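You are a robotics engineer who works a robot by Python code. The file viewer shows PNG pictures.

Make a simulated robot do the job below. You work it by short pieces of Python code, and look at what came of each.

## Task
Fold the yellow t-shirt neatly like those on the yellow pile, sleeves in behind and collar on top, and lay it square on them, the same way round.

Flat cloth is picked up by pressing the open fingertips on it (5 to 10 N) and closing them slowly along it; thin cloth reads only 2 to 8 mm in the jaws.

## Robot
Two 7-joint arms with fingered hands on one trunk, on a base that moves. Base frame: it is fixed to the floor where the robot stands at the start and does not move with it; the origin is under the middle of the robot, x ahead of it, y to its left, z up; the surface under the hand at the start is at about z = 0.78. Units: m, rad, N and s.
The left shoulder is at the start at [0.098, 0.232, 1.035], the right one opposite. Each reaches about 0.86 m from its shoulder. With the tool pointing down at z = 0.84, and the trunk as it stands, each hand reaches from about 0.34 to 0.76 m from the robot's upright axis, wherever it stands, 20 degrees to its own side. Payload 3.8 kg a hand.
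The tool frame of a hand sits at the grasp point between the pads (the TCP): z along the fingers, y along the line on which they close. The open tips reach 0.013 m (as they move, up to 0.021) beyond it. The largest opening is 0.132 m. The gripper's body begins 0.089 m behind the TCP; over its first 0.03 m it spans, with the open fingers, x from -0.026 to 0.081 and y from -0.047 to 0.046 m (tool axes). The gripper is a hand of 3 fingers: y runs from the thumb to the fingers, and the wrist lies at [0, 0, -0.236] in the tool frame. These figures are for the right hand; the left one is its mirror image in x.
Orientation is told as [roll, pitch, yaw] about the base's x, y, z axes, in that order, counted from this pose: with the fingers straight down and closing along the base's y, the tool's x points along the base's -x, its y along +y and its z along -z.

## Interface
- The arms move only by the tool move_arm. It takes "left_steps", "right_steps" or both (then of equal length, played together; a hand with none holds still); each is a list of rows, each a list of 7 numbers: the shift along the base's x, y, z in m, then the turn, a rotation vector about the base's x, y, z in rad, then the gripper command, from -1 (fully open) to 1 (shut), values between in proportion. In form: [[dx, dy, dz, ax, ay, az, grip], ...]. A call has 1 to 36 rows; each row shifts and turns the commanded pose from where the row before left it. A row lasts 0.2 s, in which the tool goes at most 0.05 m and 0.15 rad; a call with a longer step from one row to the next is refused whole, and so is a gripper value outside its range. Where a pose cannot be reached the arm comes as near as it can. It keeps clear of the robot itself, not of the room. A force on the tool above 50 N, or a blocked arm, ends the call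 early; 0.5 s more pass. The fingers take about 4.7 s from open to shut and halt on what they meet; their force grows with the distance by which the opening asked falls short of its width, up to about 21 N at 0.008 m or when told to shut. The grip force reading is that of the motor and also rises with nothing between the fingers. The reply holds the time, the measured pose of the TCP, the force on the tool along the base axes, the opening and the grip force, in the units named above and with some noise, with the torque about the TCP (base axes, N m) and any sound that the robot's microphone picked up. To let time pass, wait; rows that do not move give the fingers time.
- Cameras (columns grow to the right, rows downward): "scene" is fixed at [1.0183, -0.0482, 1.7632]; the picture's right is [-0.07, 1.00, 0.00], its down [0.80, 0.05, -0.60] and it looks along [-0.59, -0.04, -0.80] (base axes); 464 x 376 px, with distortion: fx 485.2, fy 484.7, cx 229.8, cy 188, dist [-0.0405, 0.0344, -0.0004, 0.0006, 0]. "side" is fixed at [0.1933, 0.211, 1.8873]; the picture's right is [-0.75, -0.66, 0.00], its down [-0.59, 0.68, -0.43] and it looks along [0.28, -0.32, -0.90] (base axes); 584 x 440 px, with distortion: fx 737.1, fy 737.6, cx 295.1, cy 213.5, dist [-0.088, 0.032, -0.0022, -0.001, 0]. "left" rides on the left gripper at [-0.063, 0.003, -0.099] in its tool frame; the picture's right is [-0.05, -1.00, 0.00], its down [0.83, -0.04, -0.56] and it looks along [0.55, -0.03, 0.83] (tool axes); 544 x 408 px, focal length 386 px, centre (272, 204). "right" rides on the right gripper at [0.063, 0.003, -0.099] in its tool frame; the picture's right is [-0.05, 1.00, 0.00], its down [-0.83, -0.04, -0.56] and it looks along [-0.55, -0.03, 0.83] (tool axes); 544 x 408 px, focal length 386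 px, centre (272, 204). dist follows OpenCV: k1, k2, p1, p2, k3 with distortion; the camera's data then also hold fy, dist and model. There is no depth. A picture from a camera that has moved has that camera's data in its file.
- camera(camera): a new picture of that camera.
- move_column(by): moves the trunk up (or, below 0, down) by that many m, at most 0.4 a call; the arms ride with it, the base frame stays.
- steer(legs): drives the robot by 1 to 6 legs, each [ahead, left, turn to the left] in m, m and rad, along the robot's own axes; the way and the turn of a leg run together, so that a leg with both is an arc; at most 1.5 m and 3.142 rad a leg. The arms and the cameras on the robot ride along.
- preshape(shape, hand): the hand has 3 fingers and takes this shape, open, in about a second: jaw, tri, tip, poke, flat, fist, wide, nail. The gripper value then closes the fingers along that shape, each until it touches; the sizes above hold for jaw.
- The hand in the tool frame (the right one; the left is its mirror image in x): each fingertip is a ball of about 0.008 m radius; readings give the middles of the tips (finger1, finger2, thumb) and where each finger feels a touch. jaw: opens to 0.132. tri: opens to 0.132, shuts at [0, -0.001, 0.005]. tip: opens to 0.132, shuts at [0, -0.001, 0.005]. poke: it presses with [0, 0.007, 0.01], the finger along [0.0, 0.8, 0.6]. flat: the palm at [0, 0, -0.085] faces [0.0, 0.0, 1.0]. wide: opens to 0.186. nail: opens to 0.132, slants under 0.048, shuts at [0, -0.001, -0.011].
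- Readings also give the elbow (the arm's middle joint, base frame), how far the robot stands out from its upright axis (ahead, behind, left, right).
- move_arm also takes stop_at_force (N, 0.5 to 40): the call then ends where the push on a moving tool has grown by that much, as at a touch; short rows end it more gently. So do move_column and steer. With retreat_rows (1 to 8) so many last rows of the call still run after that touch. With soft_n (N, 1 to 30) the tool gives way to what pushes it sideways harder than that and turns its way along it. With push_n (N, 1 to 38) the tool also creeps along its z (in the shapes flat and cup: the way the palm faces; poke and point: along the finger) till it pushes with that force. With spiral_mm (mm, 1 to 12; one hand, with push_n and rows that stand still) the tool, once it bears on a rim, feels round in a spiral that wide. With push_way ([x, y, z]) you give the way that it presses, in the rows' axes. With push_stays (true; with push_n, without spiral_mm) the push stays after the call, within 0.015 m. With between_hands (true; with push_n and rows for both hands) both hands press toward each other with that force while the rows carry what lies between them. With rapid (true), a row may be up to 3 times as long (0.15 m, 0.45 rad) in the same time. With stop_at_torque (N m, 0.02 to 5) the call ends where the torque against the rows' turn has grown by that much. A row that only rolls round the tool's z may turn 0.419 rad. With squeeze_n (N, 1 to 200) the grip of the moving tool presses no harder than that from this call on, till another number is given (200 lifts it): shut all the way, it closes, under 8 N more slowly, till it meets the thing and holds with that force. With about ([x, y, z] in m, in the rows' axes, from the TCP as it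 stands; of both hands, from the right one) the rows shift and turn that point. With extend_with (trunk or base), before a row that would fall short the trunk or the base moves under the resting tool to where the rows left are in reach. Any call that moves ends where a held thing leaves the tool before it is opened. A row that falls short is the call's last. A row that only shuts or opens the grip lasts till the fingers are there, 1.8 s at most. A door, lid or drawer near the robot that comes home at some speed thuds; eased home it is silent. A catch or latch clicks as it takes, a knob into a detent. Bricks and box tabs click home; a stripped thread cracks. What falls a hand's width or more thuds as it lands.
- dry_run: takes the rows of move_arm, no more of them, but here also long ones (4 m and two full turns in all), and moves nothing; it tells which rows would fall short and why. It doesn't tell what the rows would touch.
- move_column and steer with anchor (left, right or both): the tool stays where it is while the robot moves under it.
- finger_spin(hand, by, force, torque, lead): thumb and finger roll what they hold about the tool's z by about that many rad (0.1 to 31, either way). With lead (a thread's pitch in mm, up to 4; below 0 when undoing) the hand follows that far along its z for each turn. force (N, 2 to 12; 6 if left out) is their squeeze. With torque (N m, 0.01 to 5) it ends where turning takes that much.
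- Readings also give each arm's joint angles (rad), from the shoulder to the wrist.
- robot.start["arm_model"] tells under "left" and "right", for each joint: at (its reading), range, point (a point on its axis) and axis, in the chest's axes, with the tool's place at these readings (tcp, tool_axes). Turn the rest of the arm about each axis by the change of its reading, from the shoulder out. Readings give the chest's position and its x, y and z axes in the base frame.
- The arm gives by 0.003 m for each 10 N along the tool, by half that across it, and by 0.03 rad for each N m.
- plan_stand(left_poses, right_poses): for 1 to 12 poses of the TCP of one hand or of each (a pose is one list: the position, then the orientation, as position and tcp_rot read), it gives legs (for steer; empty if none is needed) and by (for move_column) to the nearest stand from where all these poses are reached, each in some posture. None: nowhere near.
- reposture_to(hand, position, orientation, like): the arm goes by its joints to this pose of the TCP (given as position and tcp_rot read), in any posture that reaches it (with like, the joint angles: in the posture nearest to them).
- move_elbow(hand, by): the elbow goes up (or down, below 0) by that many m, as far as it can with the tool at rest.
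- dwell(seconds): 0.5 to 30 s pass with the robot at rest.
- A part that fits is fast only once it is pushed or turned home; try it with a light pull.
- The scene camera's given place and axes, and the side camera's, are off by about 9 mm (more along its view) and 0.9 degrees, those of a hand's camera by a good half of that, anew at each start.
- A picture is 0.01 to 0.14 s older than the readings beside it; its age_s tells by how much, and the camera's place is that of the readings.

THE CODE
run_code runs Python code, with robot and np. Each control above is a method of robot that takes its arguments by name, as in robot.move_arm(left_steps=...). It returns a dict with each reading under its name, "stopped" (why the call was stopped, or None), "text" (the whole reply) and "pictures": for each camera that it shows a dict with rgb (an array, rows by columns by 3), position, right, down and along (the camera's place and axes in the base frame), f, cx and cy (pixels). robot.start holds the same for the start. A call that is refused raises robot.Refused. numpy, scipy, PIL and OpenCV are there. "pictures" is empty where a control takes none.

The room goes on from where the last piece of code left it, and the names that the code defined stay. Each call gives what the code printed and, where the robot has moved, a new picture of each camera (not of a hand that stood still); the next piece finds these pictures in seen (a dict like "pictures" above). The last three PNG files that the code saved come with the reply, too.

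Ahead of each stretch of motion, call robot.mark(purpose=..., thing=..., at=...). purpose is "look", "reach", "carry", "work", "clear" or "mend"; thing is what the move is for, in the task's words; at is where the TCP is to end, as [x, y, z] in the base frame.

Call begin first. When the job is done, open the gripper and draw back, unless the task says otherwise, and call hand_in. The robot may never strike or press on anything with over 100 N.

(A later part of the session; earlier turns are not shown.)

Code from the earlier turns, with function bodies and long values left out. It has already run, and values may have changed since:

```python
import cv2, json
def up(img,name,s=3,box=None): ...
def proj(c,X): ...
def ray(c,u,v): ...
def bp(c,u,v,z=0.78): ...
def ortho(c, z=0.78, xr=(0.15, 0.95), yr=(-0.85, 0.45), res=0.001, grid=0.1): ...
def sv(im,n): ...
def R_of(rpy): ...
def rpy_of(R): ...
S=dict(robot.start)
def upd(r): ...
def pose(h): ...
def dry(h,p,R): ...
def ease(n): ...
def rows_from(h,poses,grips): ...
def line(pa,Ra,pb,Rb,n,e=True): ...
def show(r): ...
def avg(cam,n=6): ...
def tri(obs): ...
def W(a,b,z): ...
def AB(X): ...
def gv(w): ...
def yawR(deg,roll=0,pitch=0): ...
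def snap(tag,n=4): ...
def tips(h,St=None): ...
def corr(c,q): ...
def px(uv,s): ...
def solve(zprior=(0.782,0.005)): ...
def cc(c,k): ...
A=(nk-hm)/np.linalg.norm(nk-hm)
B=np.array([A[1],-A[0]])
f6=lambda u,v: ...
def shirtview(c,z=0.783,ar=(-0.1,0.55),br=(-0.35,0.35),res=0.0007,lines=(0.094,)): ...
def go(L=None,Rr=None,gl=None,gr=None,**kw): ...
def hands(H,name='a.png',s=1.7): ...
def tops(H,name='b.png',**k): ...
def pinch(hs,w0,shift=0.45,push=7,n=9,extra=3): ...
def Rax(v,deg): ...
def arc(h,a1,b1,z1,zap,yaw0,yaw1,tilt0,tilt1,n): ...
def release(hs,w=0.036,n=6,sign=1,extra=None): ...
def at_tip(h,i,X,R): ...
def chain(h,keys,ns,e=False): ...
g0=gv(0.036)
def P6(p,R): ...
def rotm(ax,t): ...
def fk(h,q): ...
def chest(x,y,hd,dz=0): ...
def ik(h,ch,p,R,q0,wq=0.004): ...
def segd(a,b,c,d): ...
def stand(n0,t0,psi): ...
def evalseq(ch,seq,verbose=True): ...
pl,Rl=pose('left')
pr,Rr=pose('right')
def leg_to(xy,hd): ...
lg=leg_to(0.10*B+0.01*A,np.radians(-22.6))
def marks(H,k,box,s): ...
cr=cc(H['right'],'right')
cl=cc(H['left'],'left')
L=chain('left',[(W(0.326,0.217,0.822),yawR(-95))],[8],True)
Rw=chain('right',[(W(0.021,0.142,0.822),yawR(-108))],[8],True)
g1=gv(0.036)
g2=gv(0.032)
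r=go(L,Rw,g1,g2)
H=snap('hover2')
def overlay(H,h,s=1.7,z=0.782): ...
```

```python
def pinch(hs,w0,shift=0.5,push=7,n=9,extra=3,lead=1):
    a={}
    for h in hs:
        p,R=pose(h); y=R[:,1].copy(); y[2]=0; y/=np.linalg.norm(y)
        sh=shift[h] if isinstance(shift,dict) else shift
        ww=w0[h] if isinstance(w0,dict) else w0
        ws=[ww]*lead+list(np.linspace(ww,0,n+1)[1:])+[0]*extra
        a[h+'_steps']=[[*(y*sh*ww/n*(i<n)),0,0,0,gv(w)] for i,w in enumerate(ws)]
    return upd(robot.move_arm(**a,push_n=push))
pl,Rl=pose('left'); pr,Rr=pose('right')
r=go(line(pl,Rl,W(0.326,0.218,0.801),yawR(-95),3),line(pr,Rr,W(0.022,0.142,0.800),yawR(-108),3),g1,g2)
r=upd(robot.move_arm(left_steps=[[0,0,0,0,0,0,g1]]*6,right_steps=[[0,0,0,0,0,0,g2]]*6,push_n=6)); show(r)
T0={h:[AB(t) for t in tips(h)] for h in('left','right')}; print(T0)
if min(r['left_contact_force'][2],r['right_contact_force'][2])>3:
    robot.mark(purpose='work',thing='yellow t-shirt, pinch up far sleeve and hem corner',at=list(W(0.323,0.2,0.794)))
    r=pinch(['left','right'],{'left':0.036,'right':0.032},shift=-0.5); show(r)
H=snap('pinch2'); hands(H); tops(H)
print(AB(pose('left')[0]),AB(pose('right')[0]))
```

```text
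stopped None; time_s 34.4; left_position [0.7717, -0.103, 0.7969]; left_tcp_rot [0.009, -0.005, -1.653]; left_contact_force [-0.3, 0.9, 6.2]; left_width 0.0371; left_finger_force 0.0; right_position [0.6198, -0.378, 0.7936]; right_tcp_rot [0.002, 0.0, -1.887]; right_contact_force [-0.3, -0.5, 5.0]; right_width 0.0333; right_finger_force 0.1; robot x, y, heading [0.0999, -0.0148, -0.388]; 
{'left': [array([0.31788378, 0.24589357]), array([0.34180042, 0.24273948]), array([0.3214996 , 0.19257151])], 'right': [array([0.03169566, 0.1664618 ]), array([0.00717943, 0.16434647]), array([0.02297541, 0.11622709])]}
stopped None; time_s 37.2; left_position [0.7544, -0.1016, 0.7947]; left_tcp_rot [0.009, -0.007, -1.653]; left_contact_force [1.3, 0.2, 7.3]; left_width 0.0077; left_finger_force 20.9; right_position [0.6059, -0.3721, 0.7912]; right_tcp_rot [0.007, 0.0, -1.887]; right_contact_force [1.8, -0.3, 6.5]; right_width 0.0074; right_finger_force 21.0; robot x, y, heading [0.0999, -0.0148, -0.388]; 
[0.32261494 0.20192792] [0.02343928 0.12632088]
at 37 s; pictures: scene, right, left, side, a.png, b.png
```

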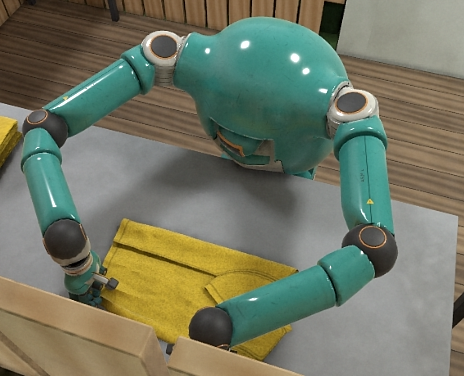

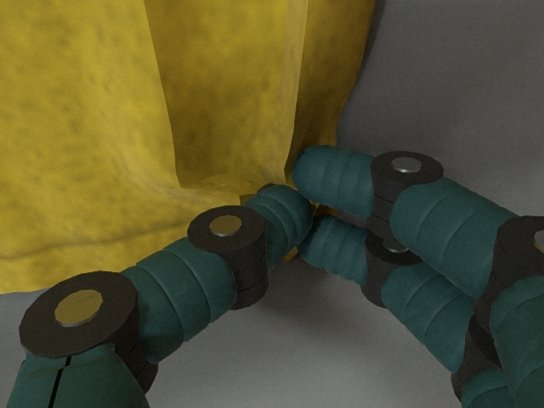

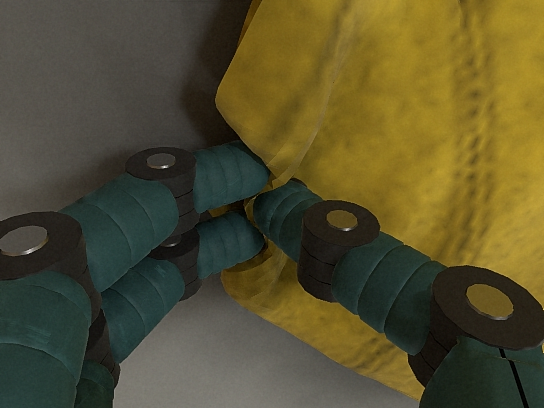

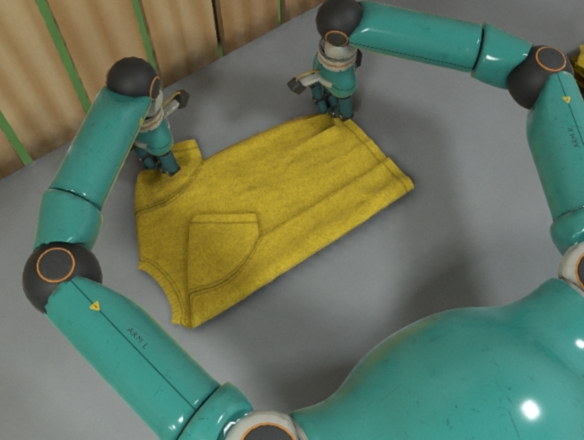

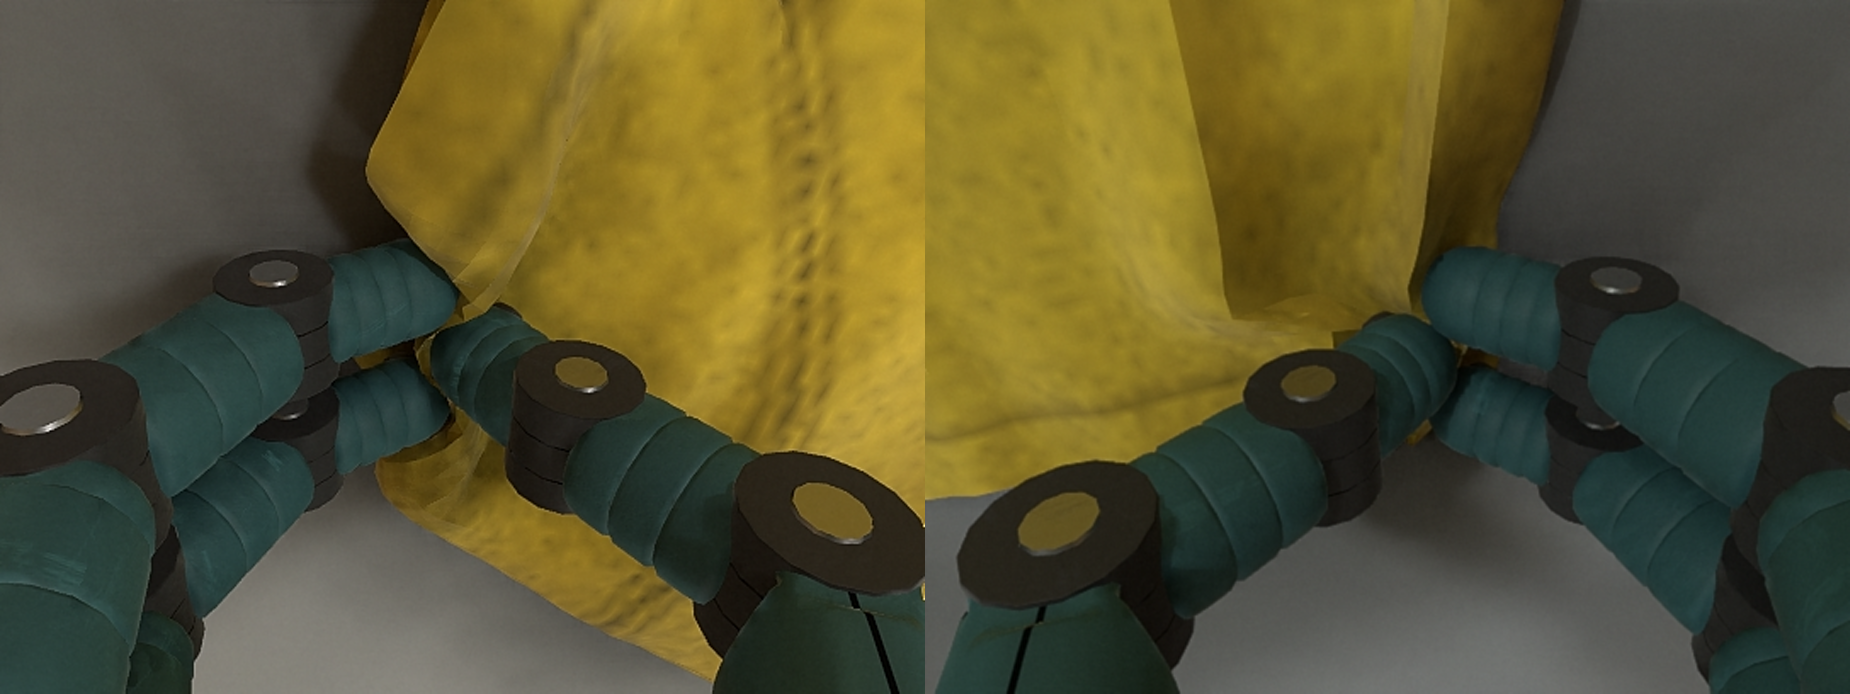

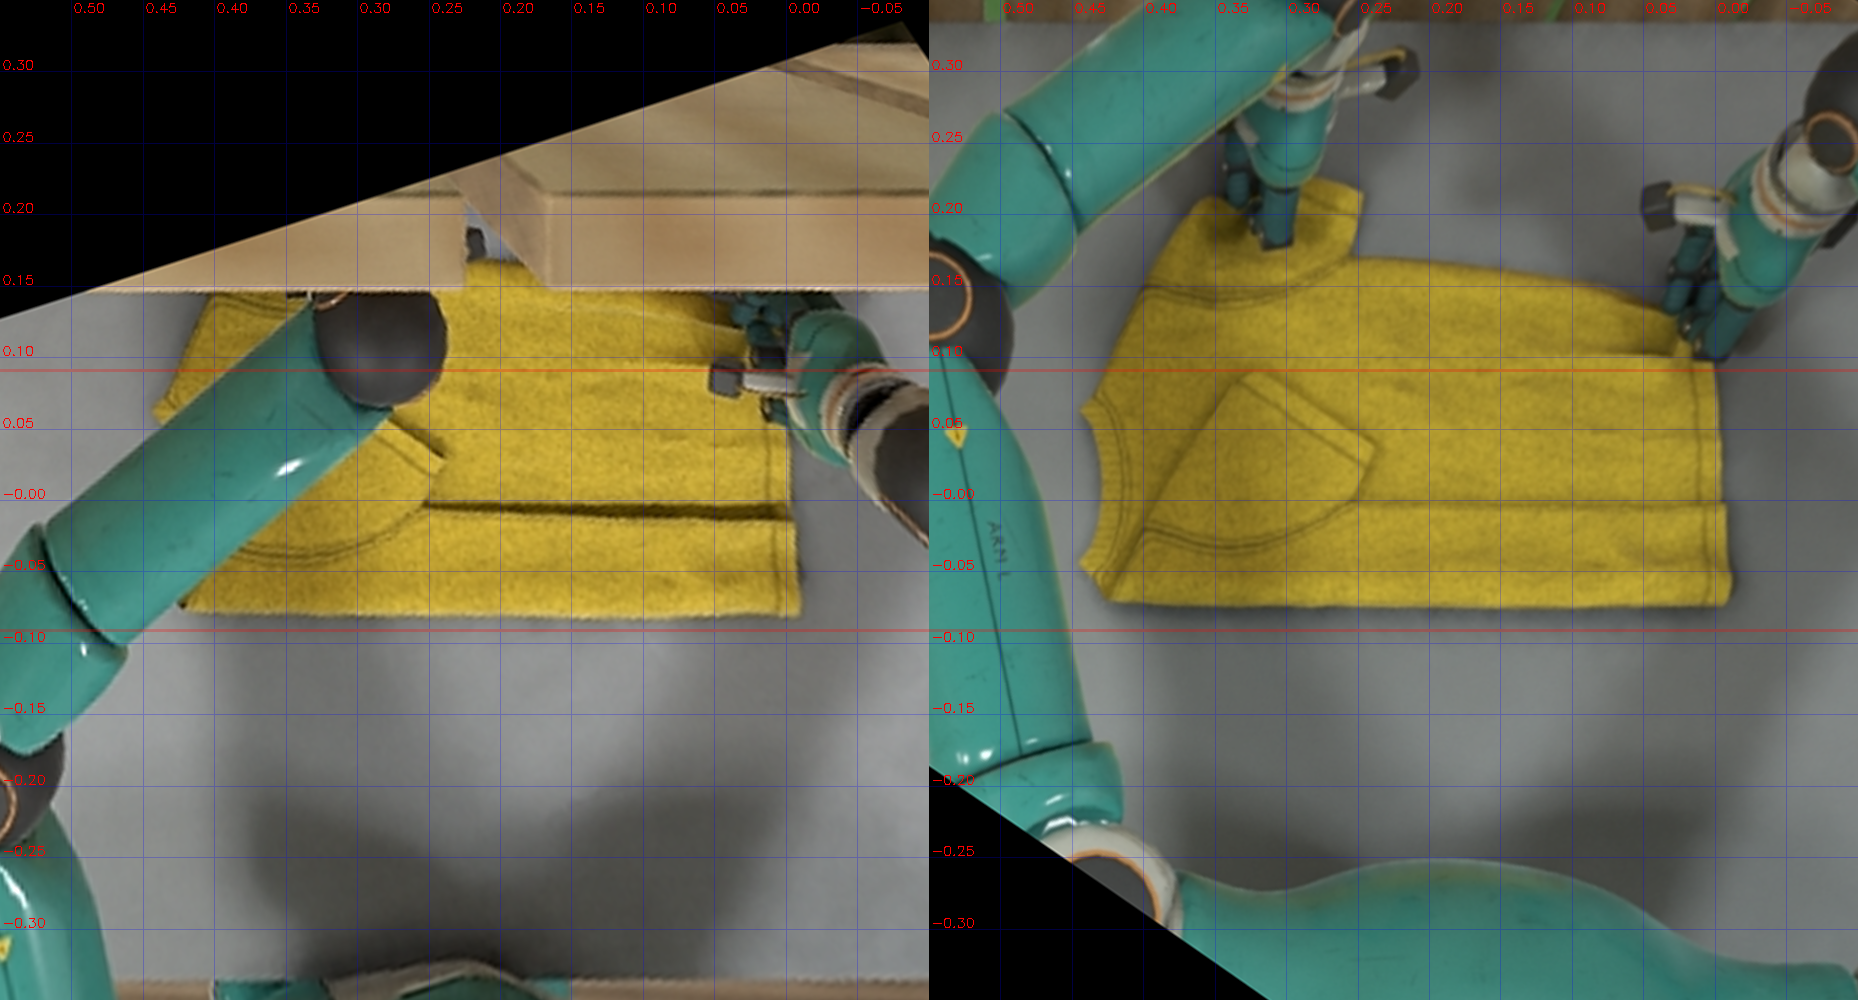

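```python
L=arc('left',0.324,0.002,0.813,0.878,-95,-108,0,-22,22); Rw=arc('right',0.022,0.076,0.807,0.820,-108,-104,0,-40,22)
t=robot.dry_run(left_steps=rows_from('left',L,[1]*22),right_steps=rows_from('right',Rw,[1]*22))['text']; print(t)
if t.startswith('every row'):
    robot.mark(purpose='work',thing='yellow t-shirt, fold far side and sleeve in',at=list(L[-1][0]))
    r=go(L[:16],Rw[:16],1,1); show(r)
    H=snap('arc2'); hands(H); tops(H); up(H['side']['rgb'],'c.png',4,(120,60,460,360))
```

```text
every row is in reach
left fingertips at the last pose, as now bent (base frame): [[0.564, -0.063, 0.808], [0.572, -0.041, 0.809], [0.556, -0.048, 0.806]]
right fingertips at the last pose, as now bent (base frame): [[0.566, -0.351, 0.804], [0.56, -0.375, 0.804], [0.553, -0.36, 0.8]]
stopped None; time_s 40.9; left_position [0.5824, -0.0557, 0.8542]; left_tcp_rot [0.286, 0.005, -1.836]; left_contact_force [1.1, 0.4, -0.1]; left_width 0.0035; left_finger_force 21.3; right_position [0.5617, -0.3619, 0.8145]; right_tcp_rot [0.543, 0.0, -1.827]; right_contact_force [0.5, 0.0, -0.3]; right_width 0.0029; right_finger_force 20.8; robot x, y, heading [0.0999, -0.0148, -0.388];
at 41 s; pictures: scene, right, left, side, a.png, b.png, c.png
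```

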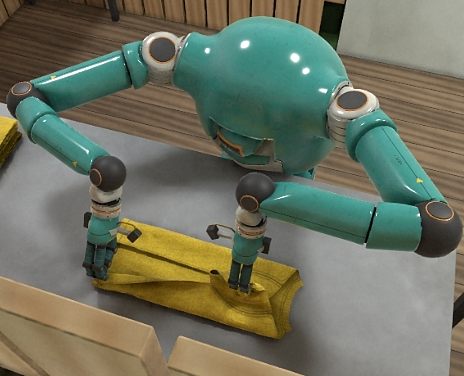

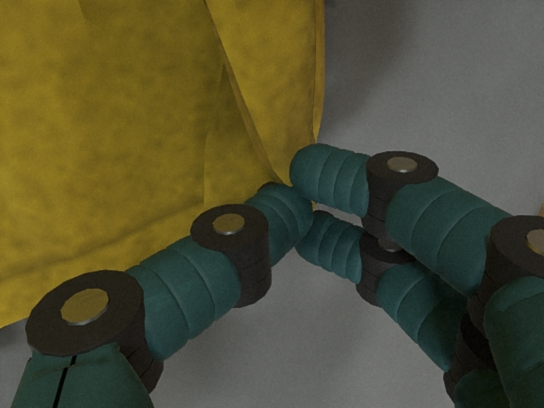

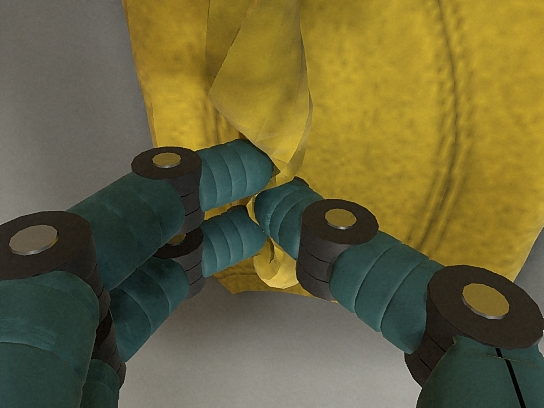

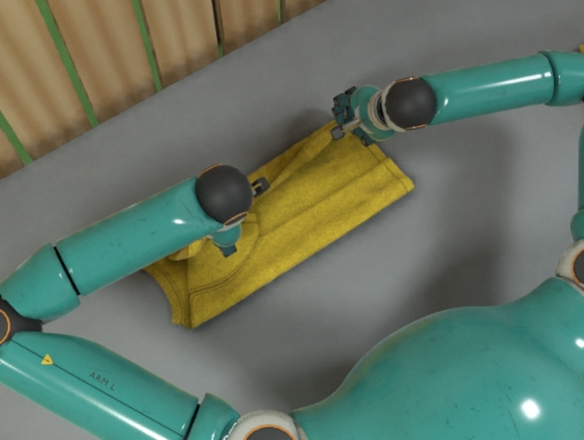

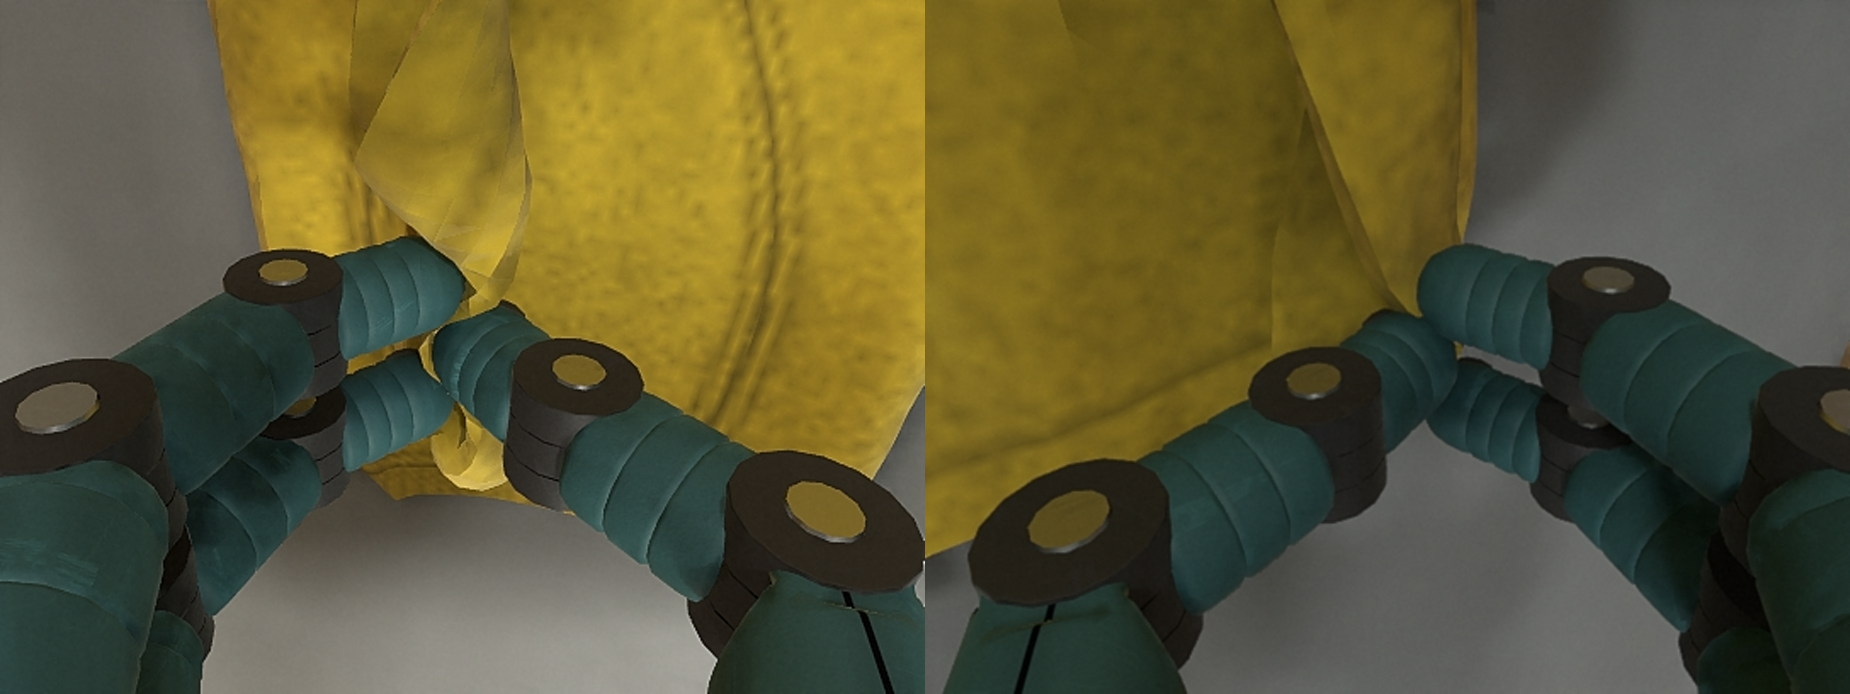

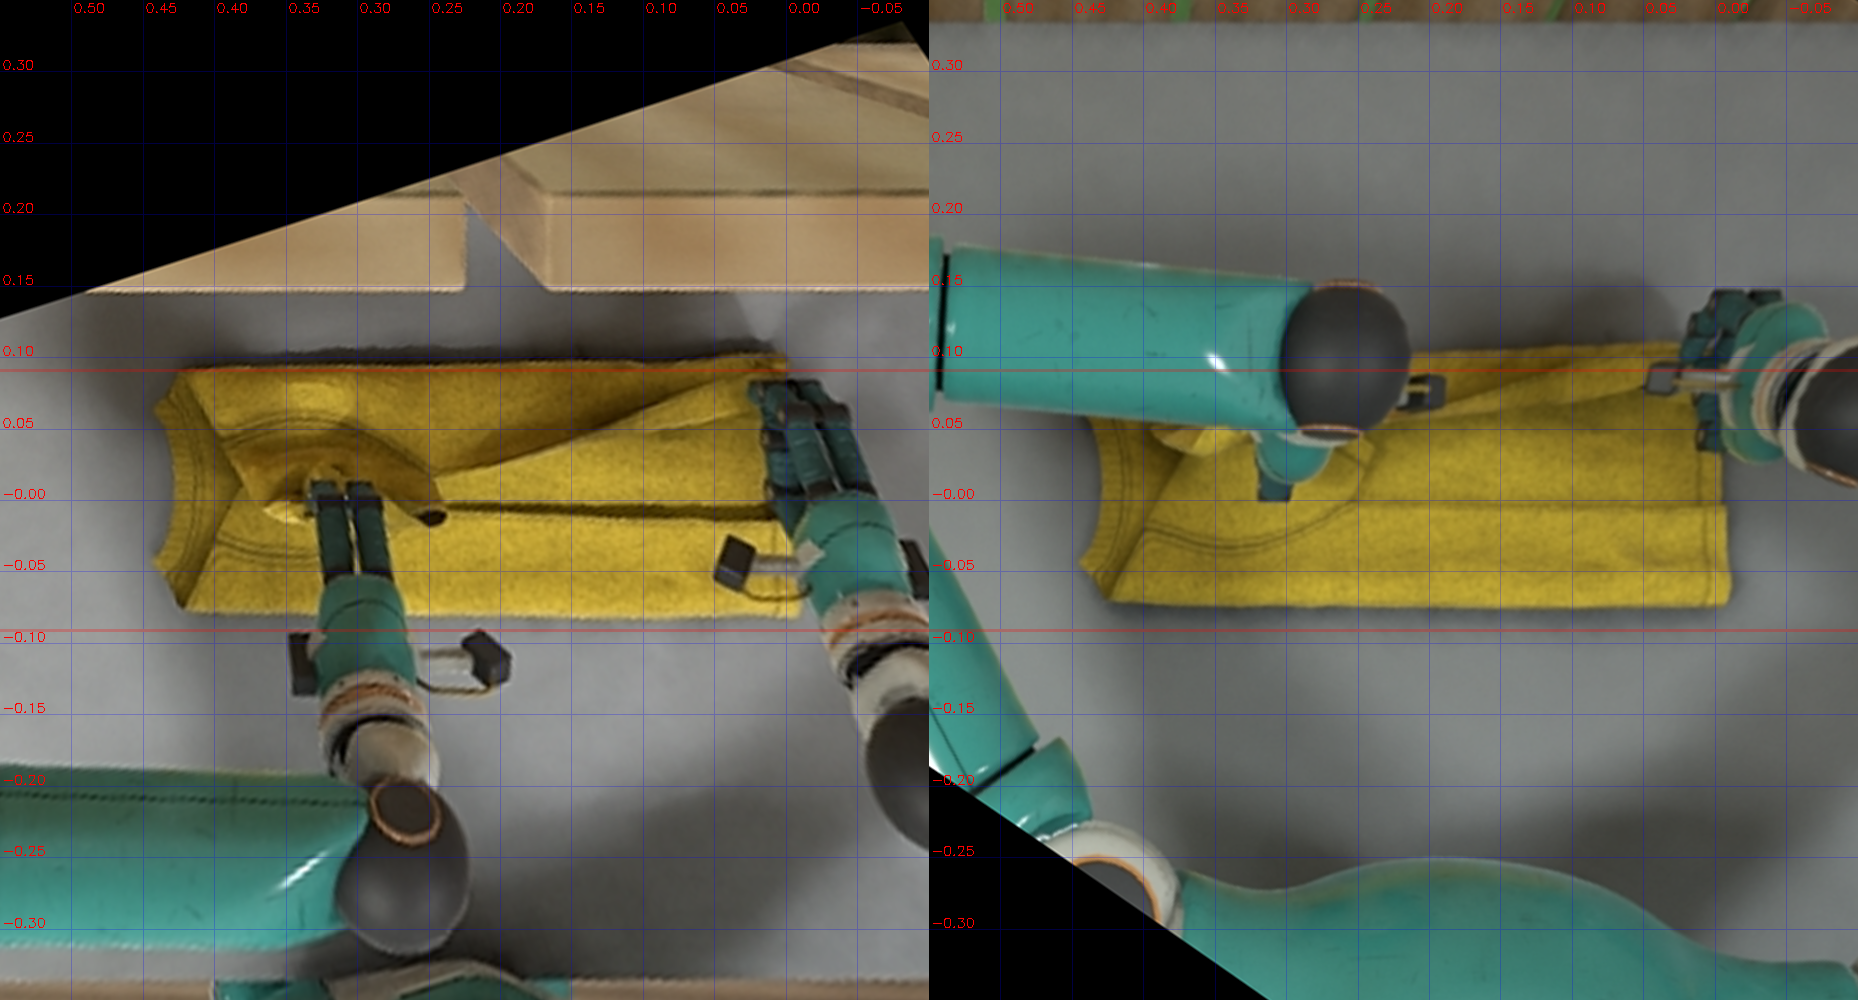

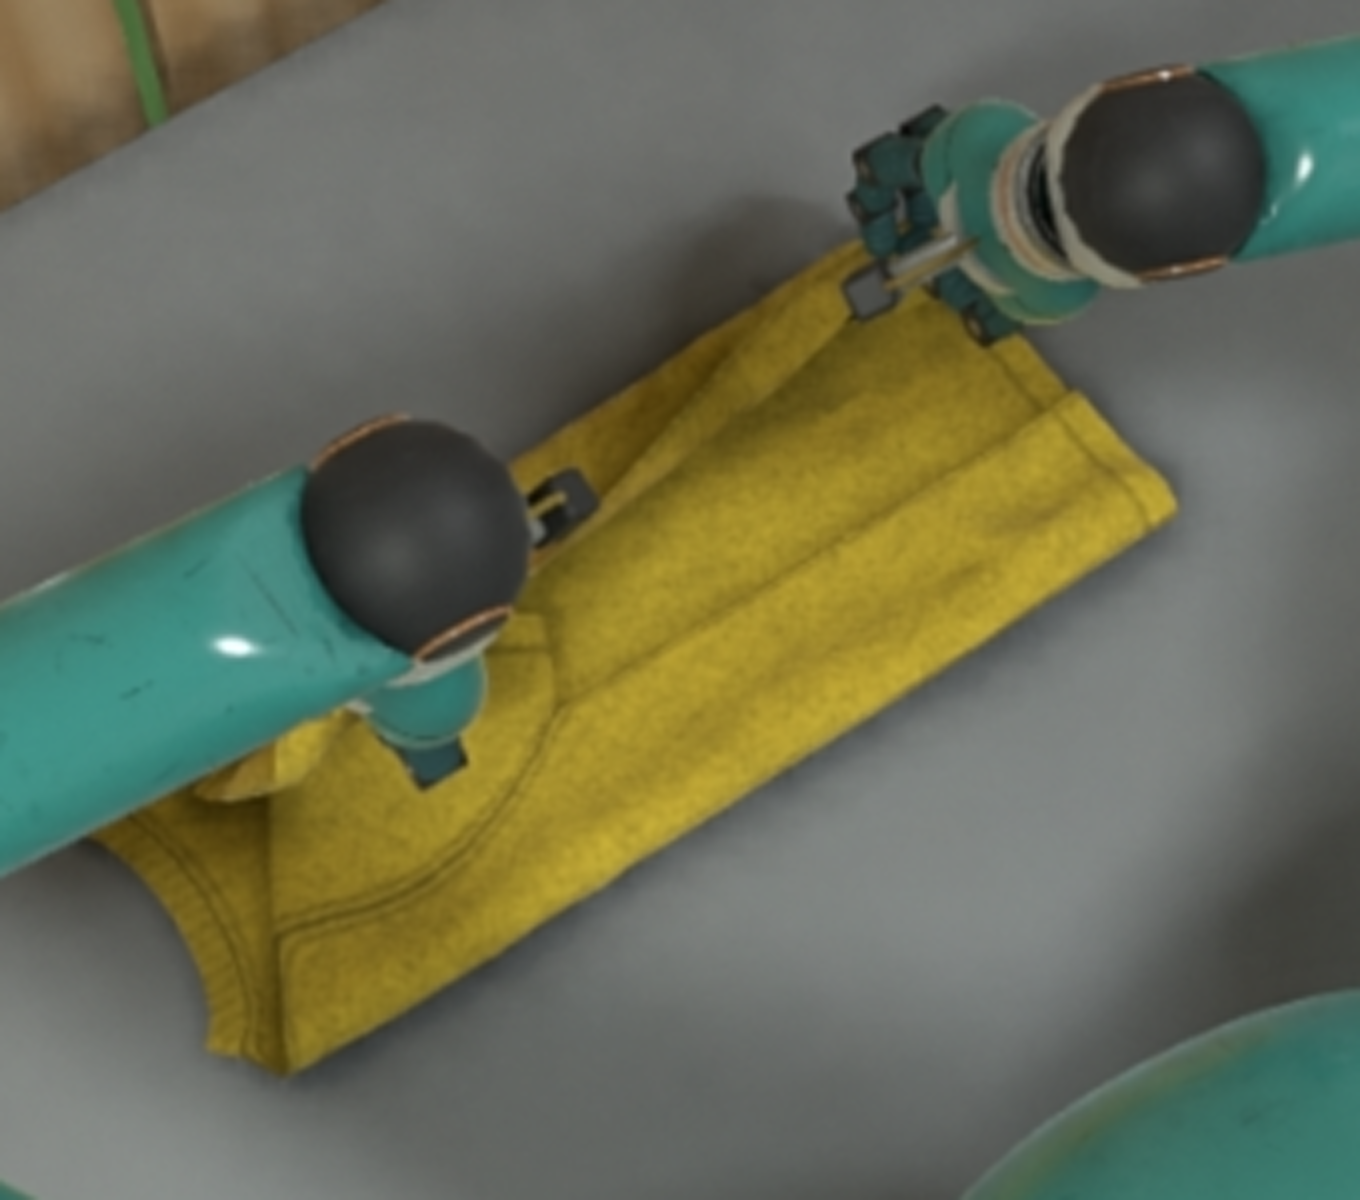

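```python
off=np.array([*(B*0.003),0])
L2=[(p+off*(i+1)/6,R) for i,(p,R) in enumerate(L[16:])]
Rw2=[(p-off*(i+1)/6,R) for i,(p,R) in enumerate(Rw[16:])]
r=go(L2,Rw2,1,1); show(r)
H=snap('arc2end'); hands(H); tops(H); up(H['scene']['rgb'],'c.png',6,(70,200,320,360))
```

```text
stopped None; time_s 42.7; left_position [0.5635, -0.0502, 0.8125]; left_tcp_rot [0.389, 0.029, -1.875]; left_contact_force [-0.2, -0.1, 0.1]; left_width 0.0035; left_finger_force 20.5; right_position [0.5541, -0.3606, 0.8065]; right_tcp_rot [0.696, -0.003, -1.819]; right_contact_force [0.7, 0.3, -0.3]; right_width 0.0029; right_finger_force 21.1; robot x, y, heading [0.0999, -0.0148, -0.388];
at 43 s; pictures: scene, right, left, side, a.png, b.png, c.png
```

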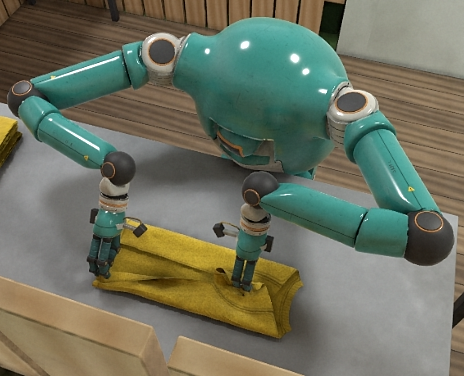

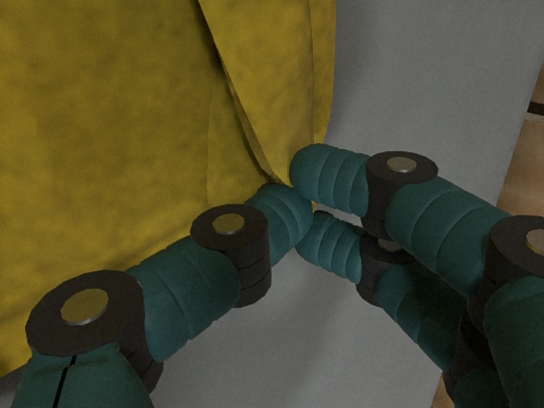

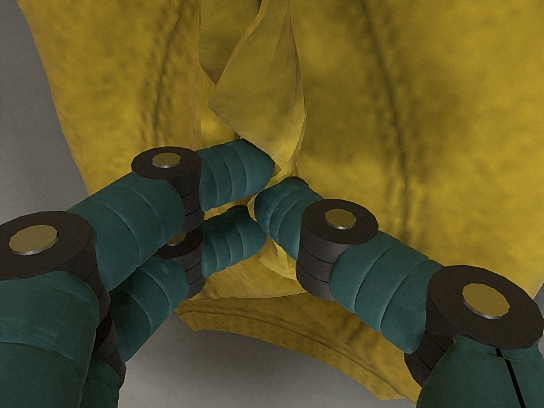

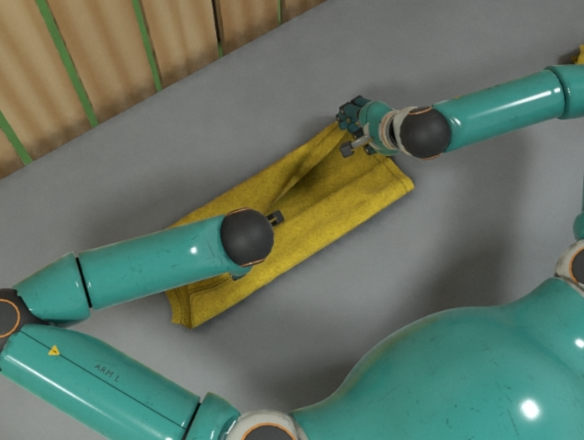

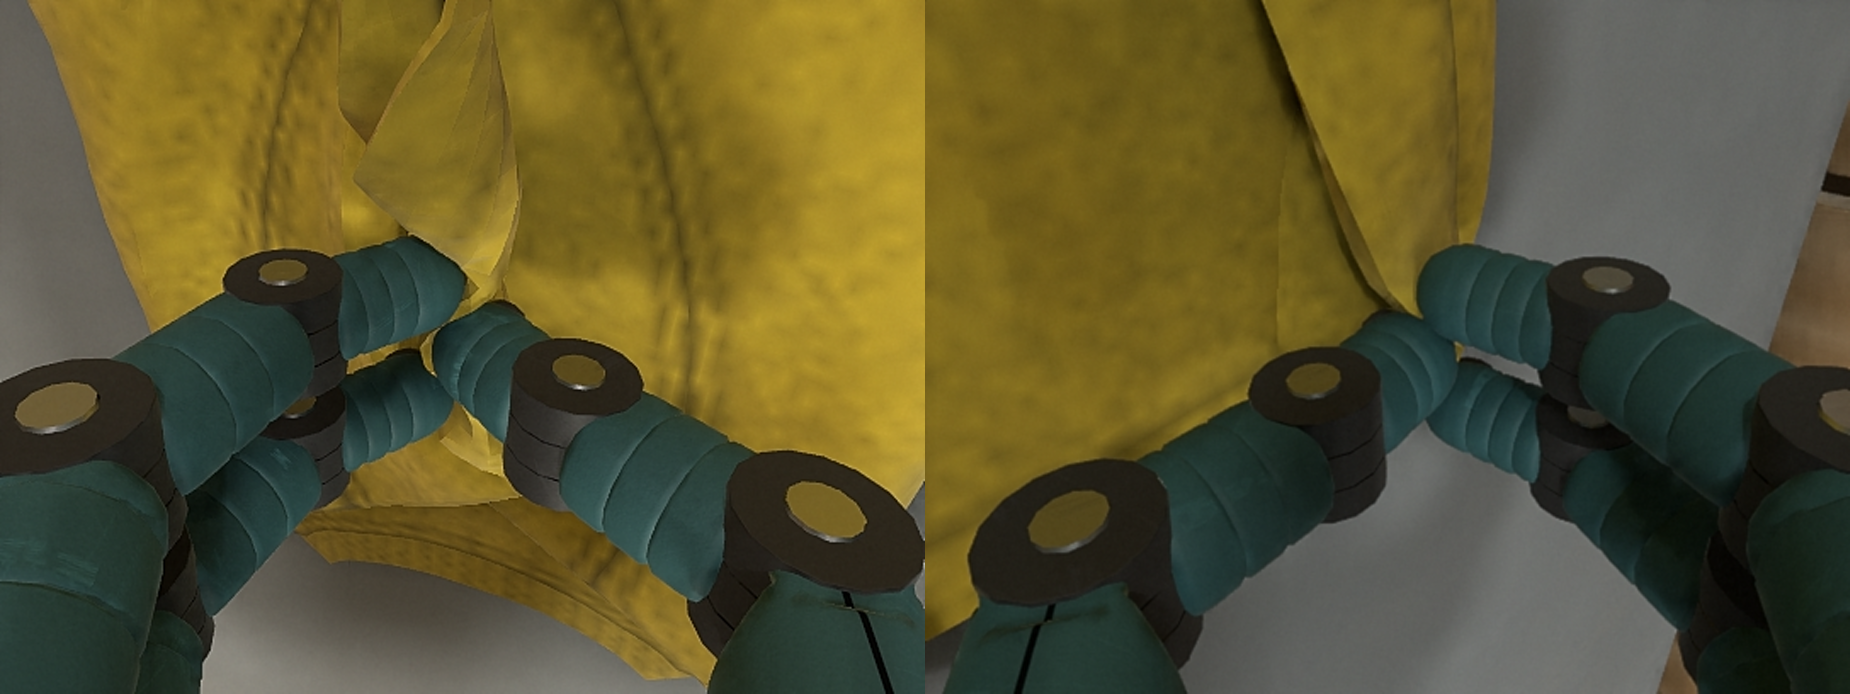

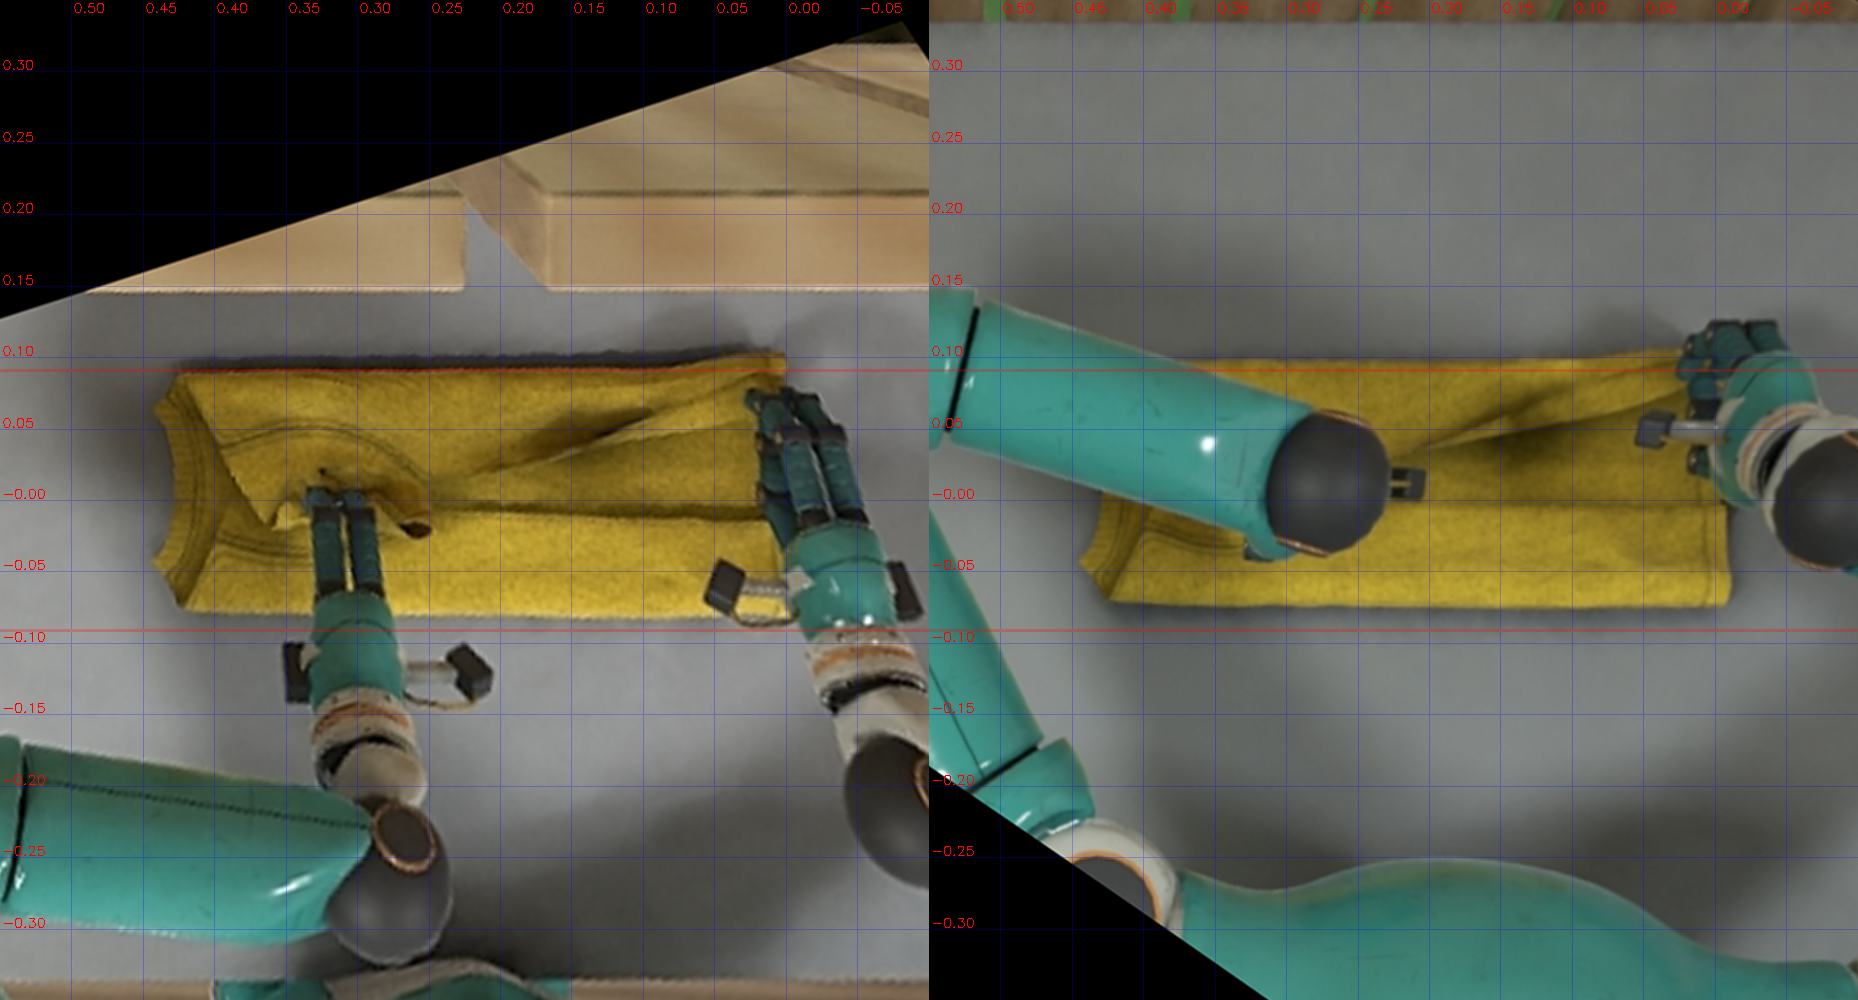

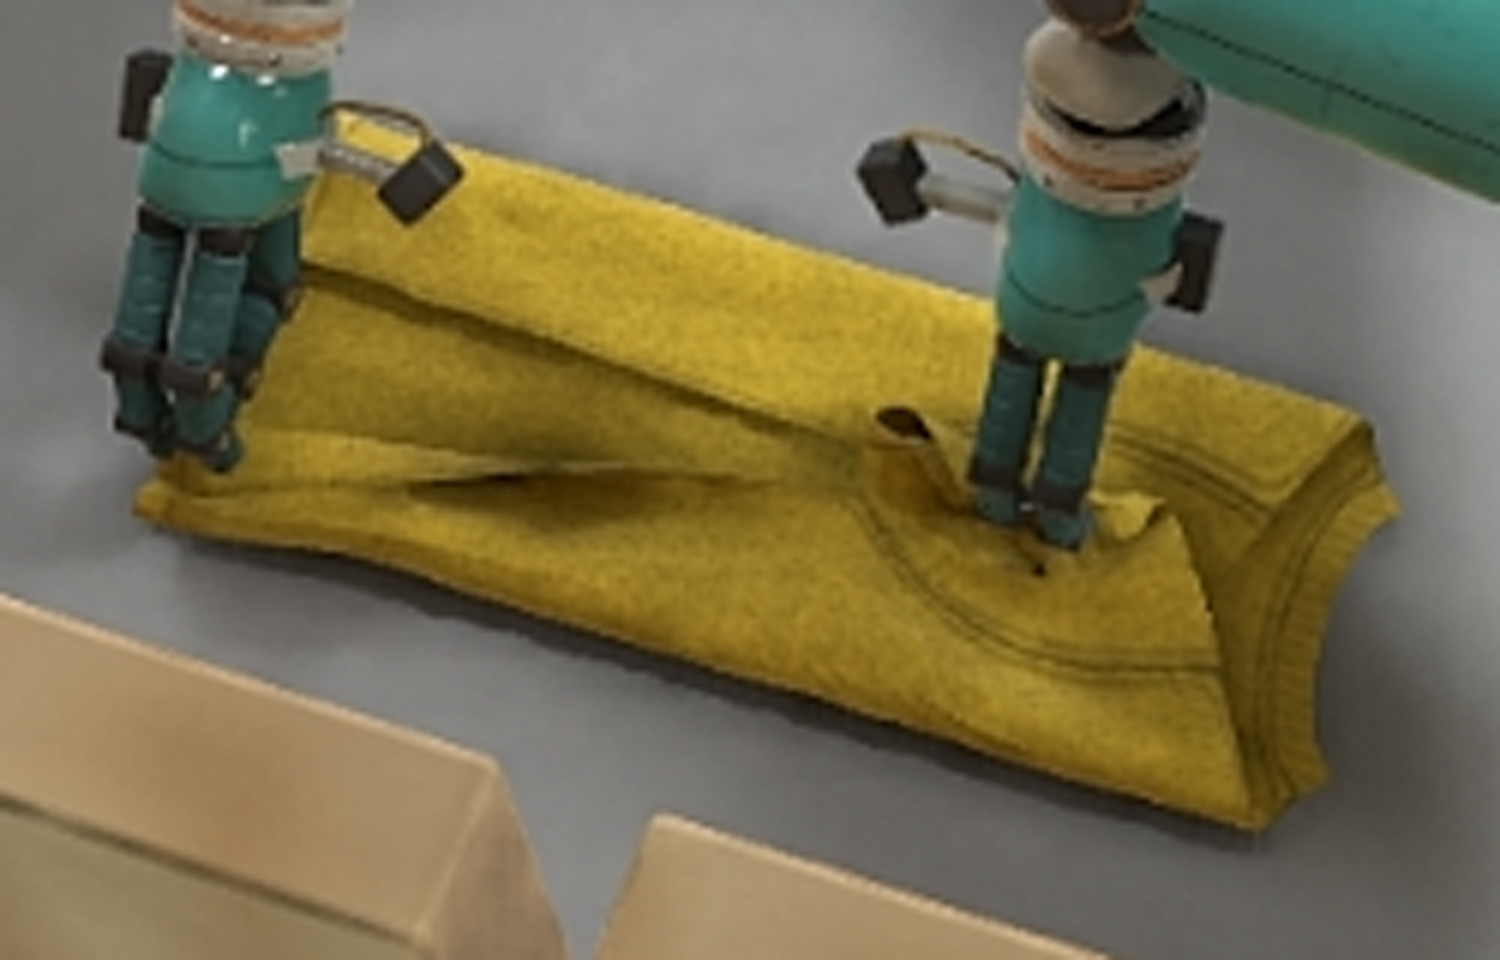

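```python
robot.mark(purpose='clear',thing='yellow t-shirt, far flap',at=list(W(0.324,-0.012,0.82)))
a=release(['left','right'],sign=-1)
for row in a['left_steps']: row[3:6]=list(np.array([*A,0])*np.radians(14)/6)
a['right_steps']=[[*(-B*0.005),0,0,0,0,1]]*2+a['right_steps']
a['left_steps']=[[0,0,0,0,0,0,1]]*2+a['left_steps']
print(robot.dry_run(**a)['text'])
r=upd(robot.move_arm(**a)); show(r)
H=snap('rel2'); hands(H); tops(H); up(H['scene']['rgb'],'c.png',6,(70,200,320,360))
```

```text
every row is in reach
left fingertips at the last pose, as now bent (base frame): [[0.552, -0.059, 0.816], [0.559, -0.036, 0.816], [0.544, -0.044, 0.816]]
right fingertips at the last pose, as now bent (base frame): [[0.541, -0.344, 0.819], [0.536, -0.368, 0.819], [0.529, -0.354, 0.814]]
stopped None; time_s 44.6; left_position [0.5477, -0.0447, 0.8196]; left_tcp_rot [0.145, 0.014, -1.885]; left_contact_force [-0.3, 0.3, 0.0]; left_width 0.0355; left_finger_force 0.2; right_position [0.532, -0.3547, 0.8172]; right_tcp_rot [0.696, -0.003, -1.821]; right_contact_force [0.6, -0.1, -0.6]; right_width 0.0346; right_finger_force 0.0; robot x, y, heading [0.0999, -0.0148, -0.388];
at 45 s; pictures: scene, right, left, side, a.png, b.png, c.png
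```

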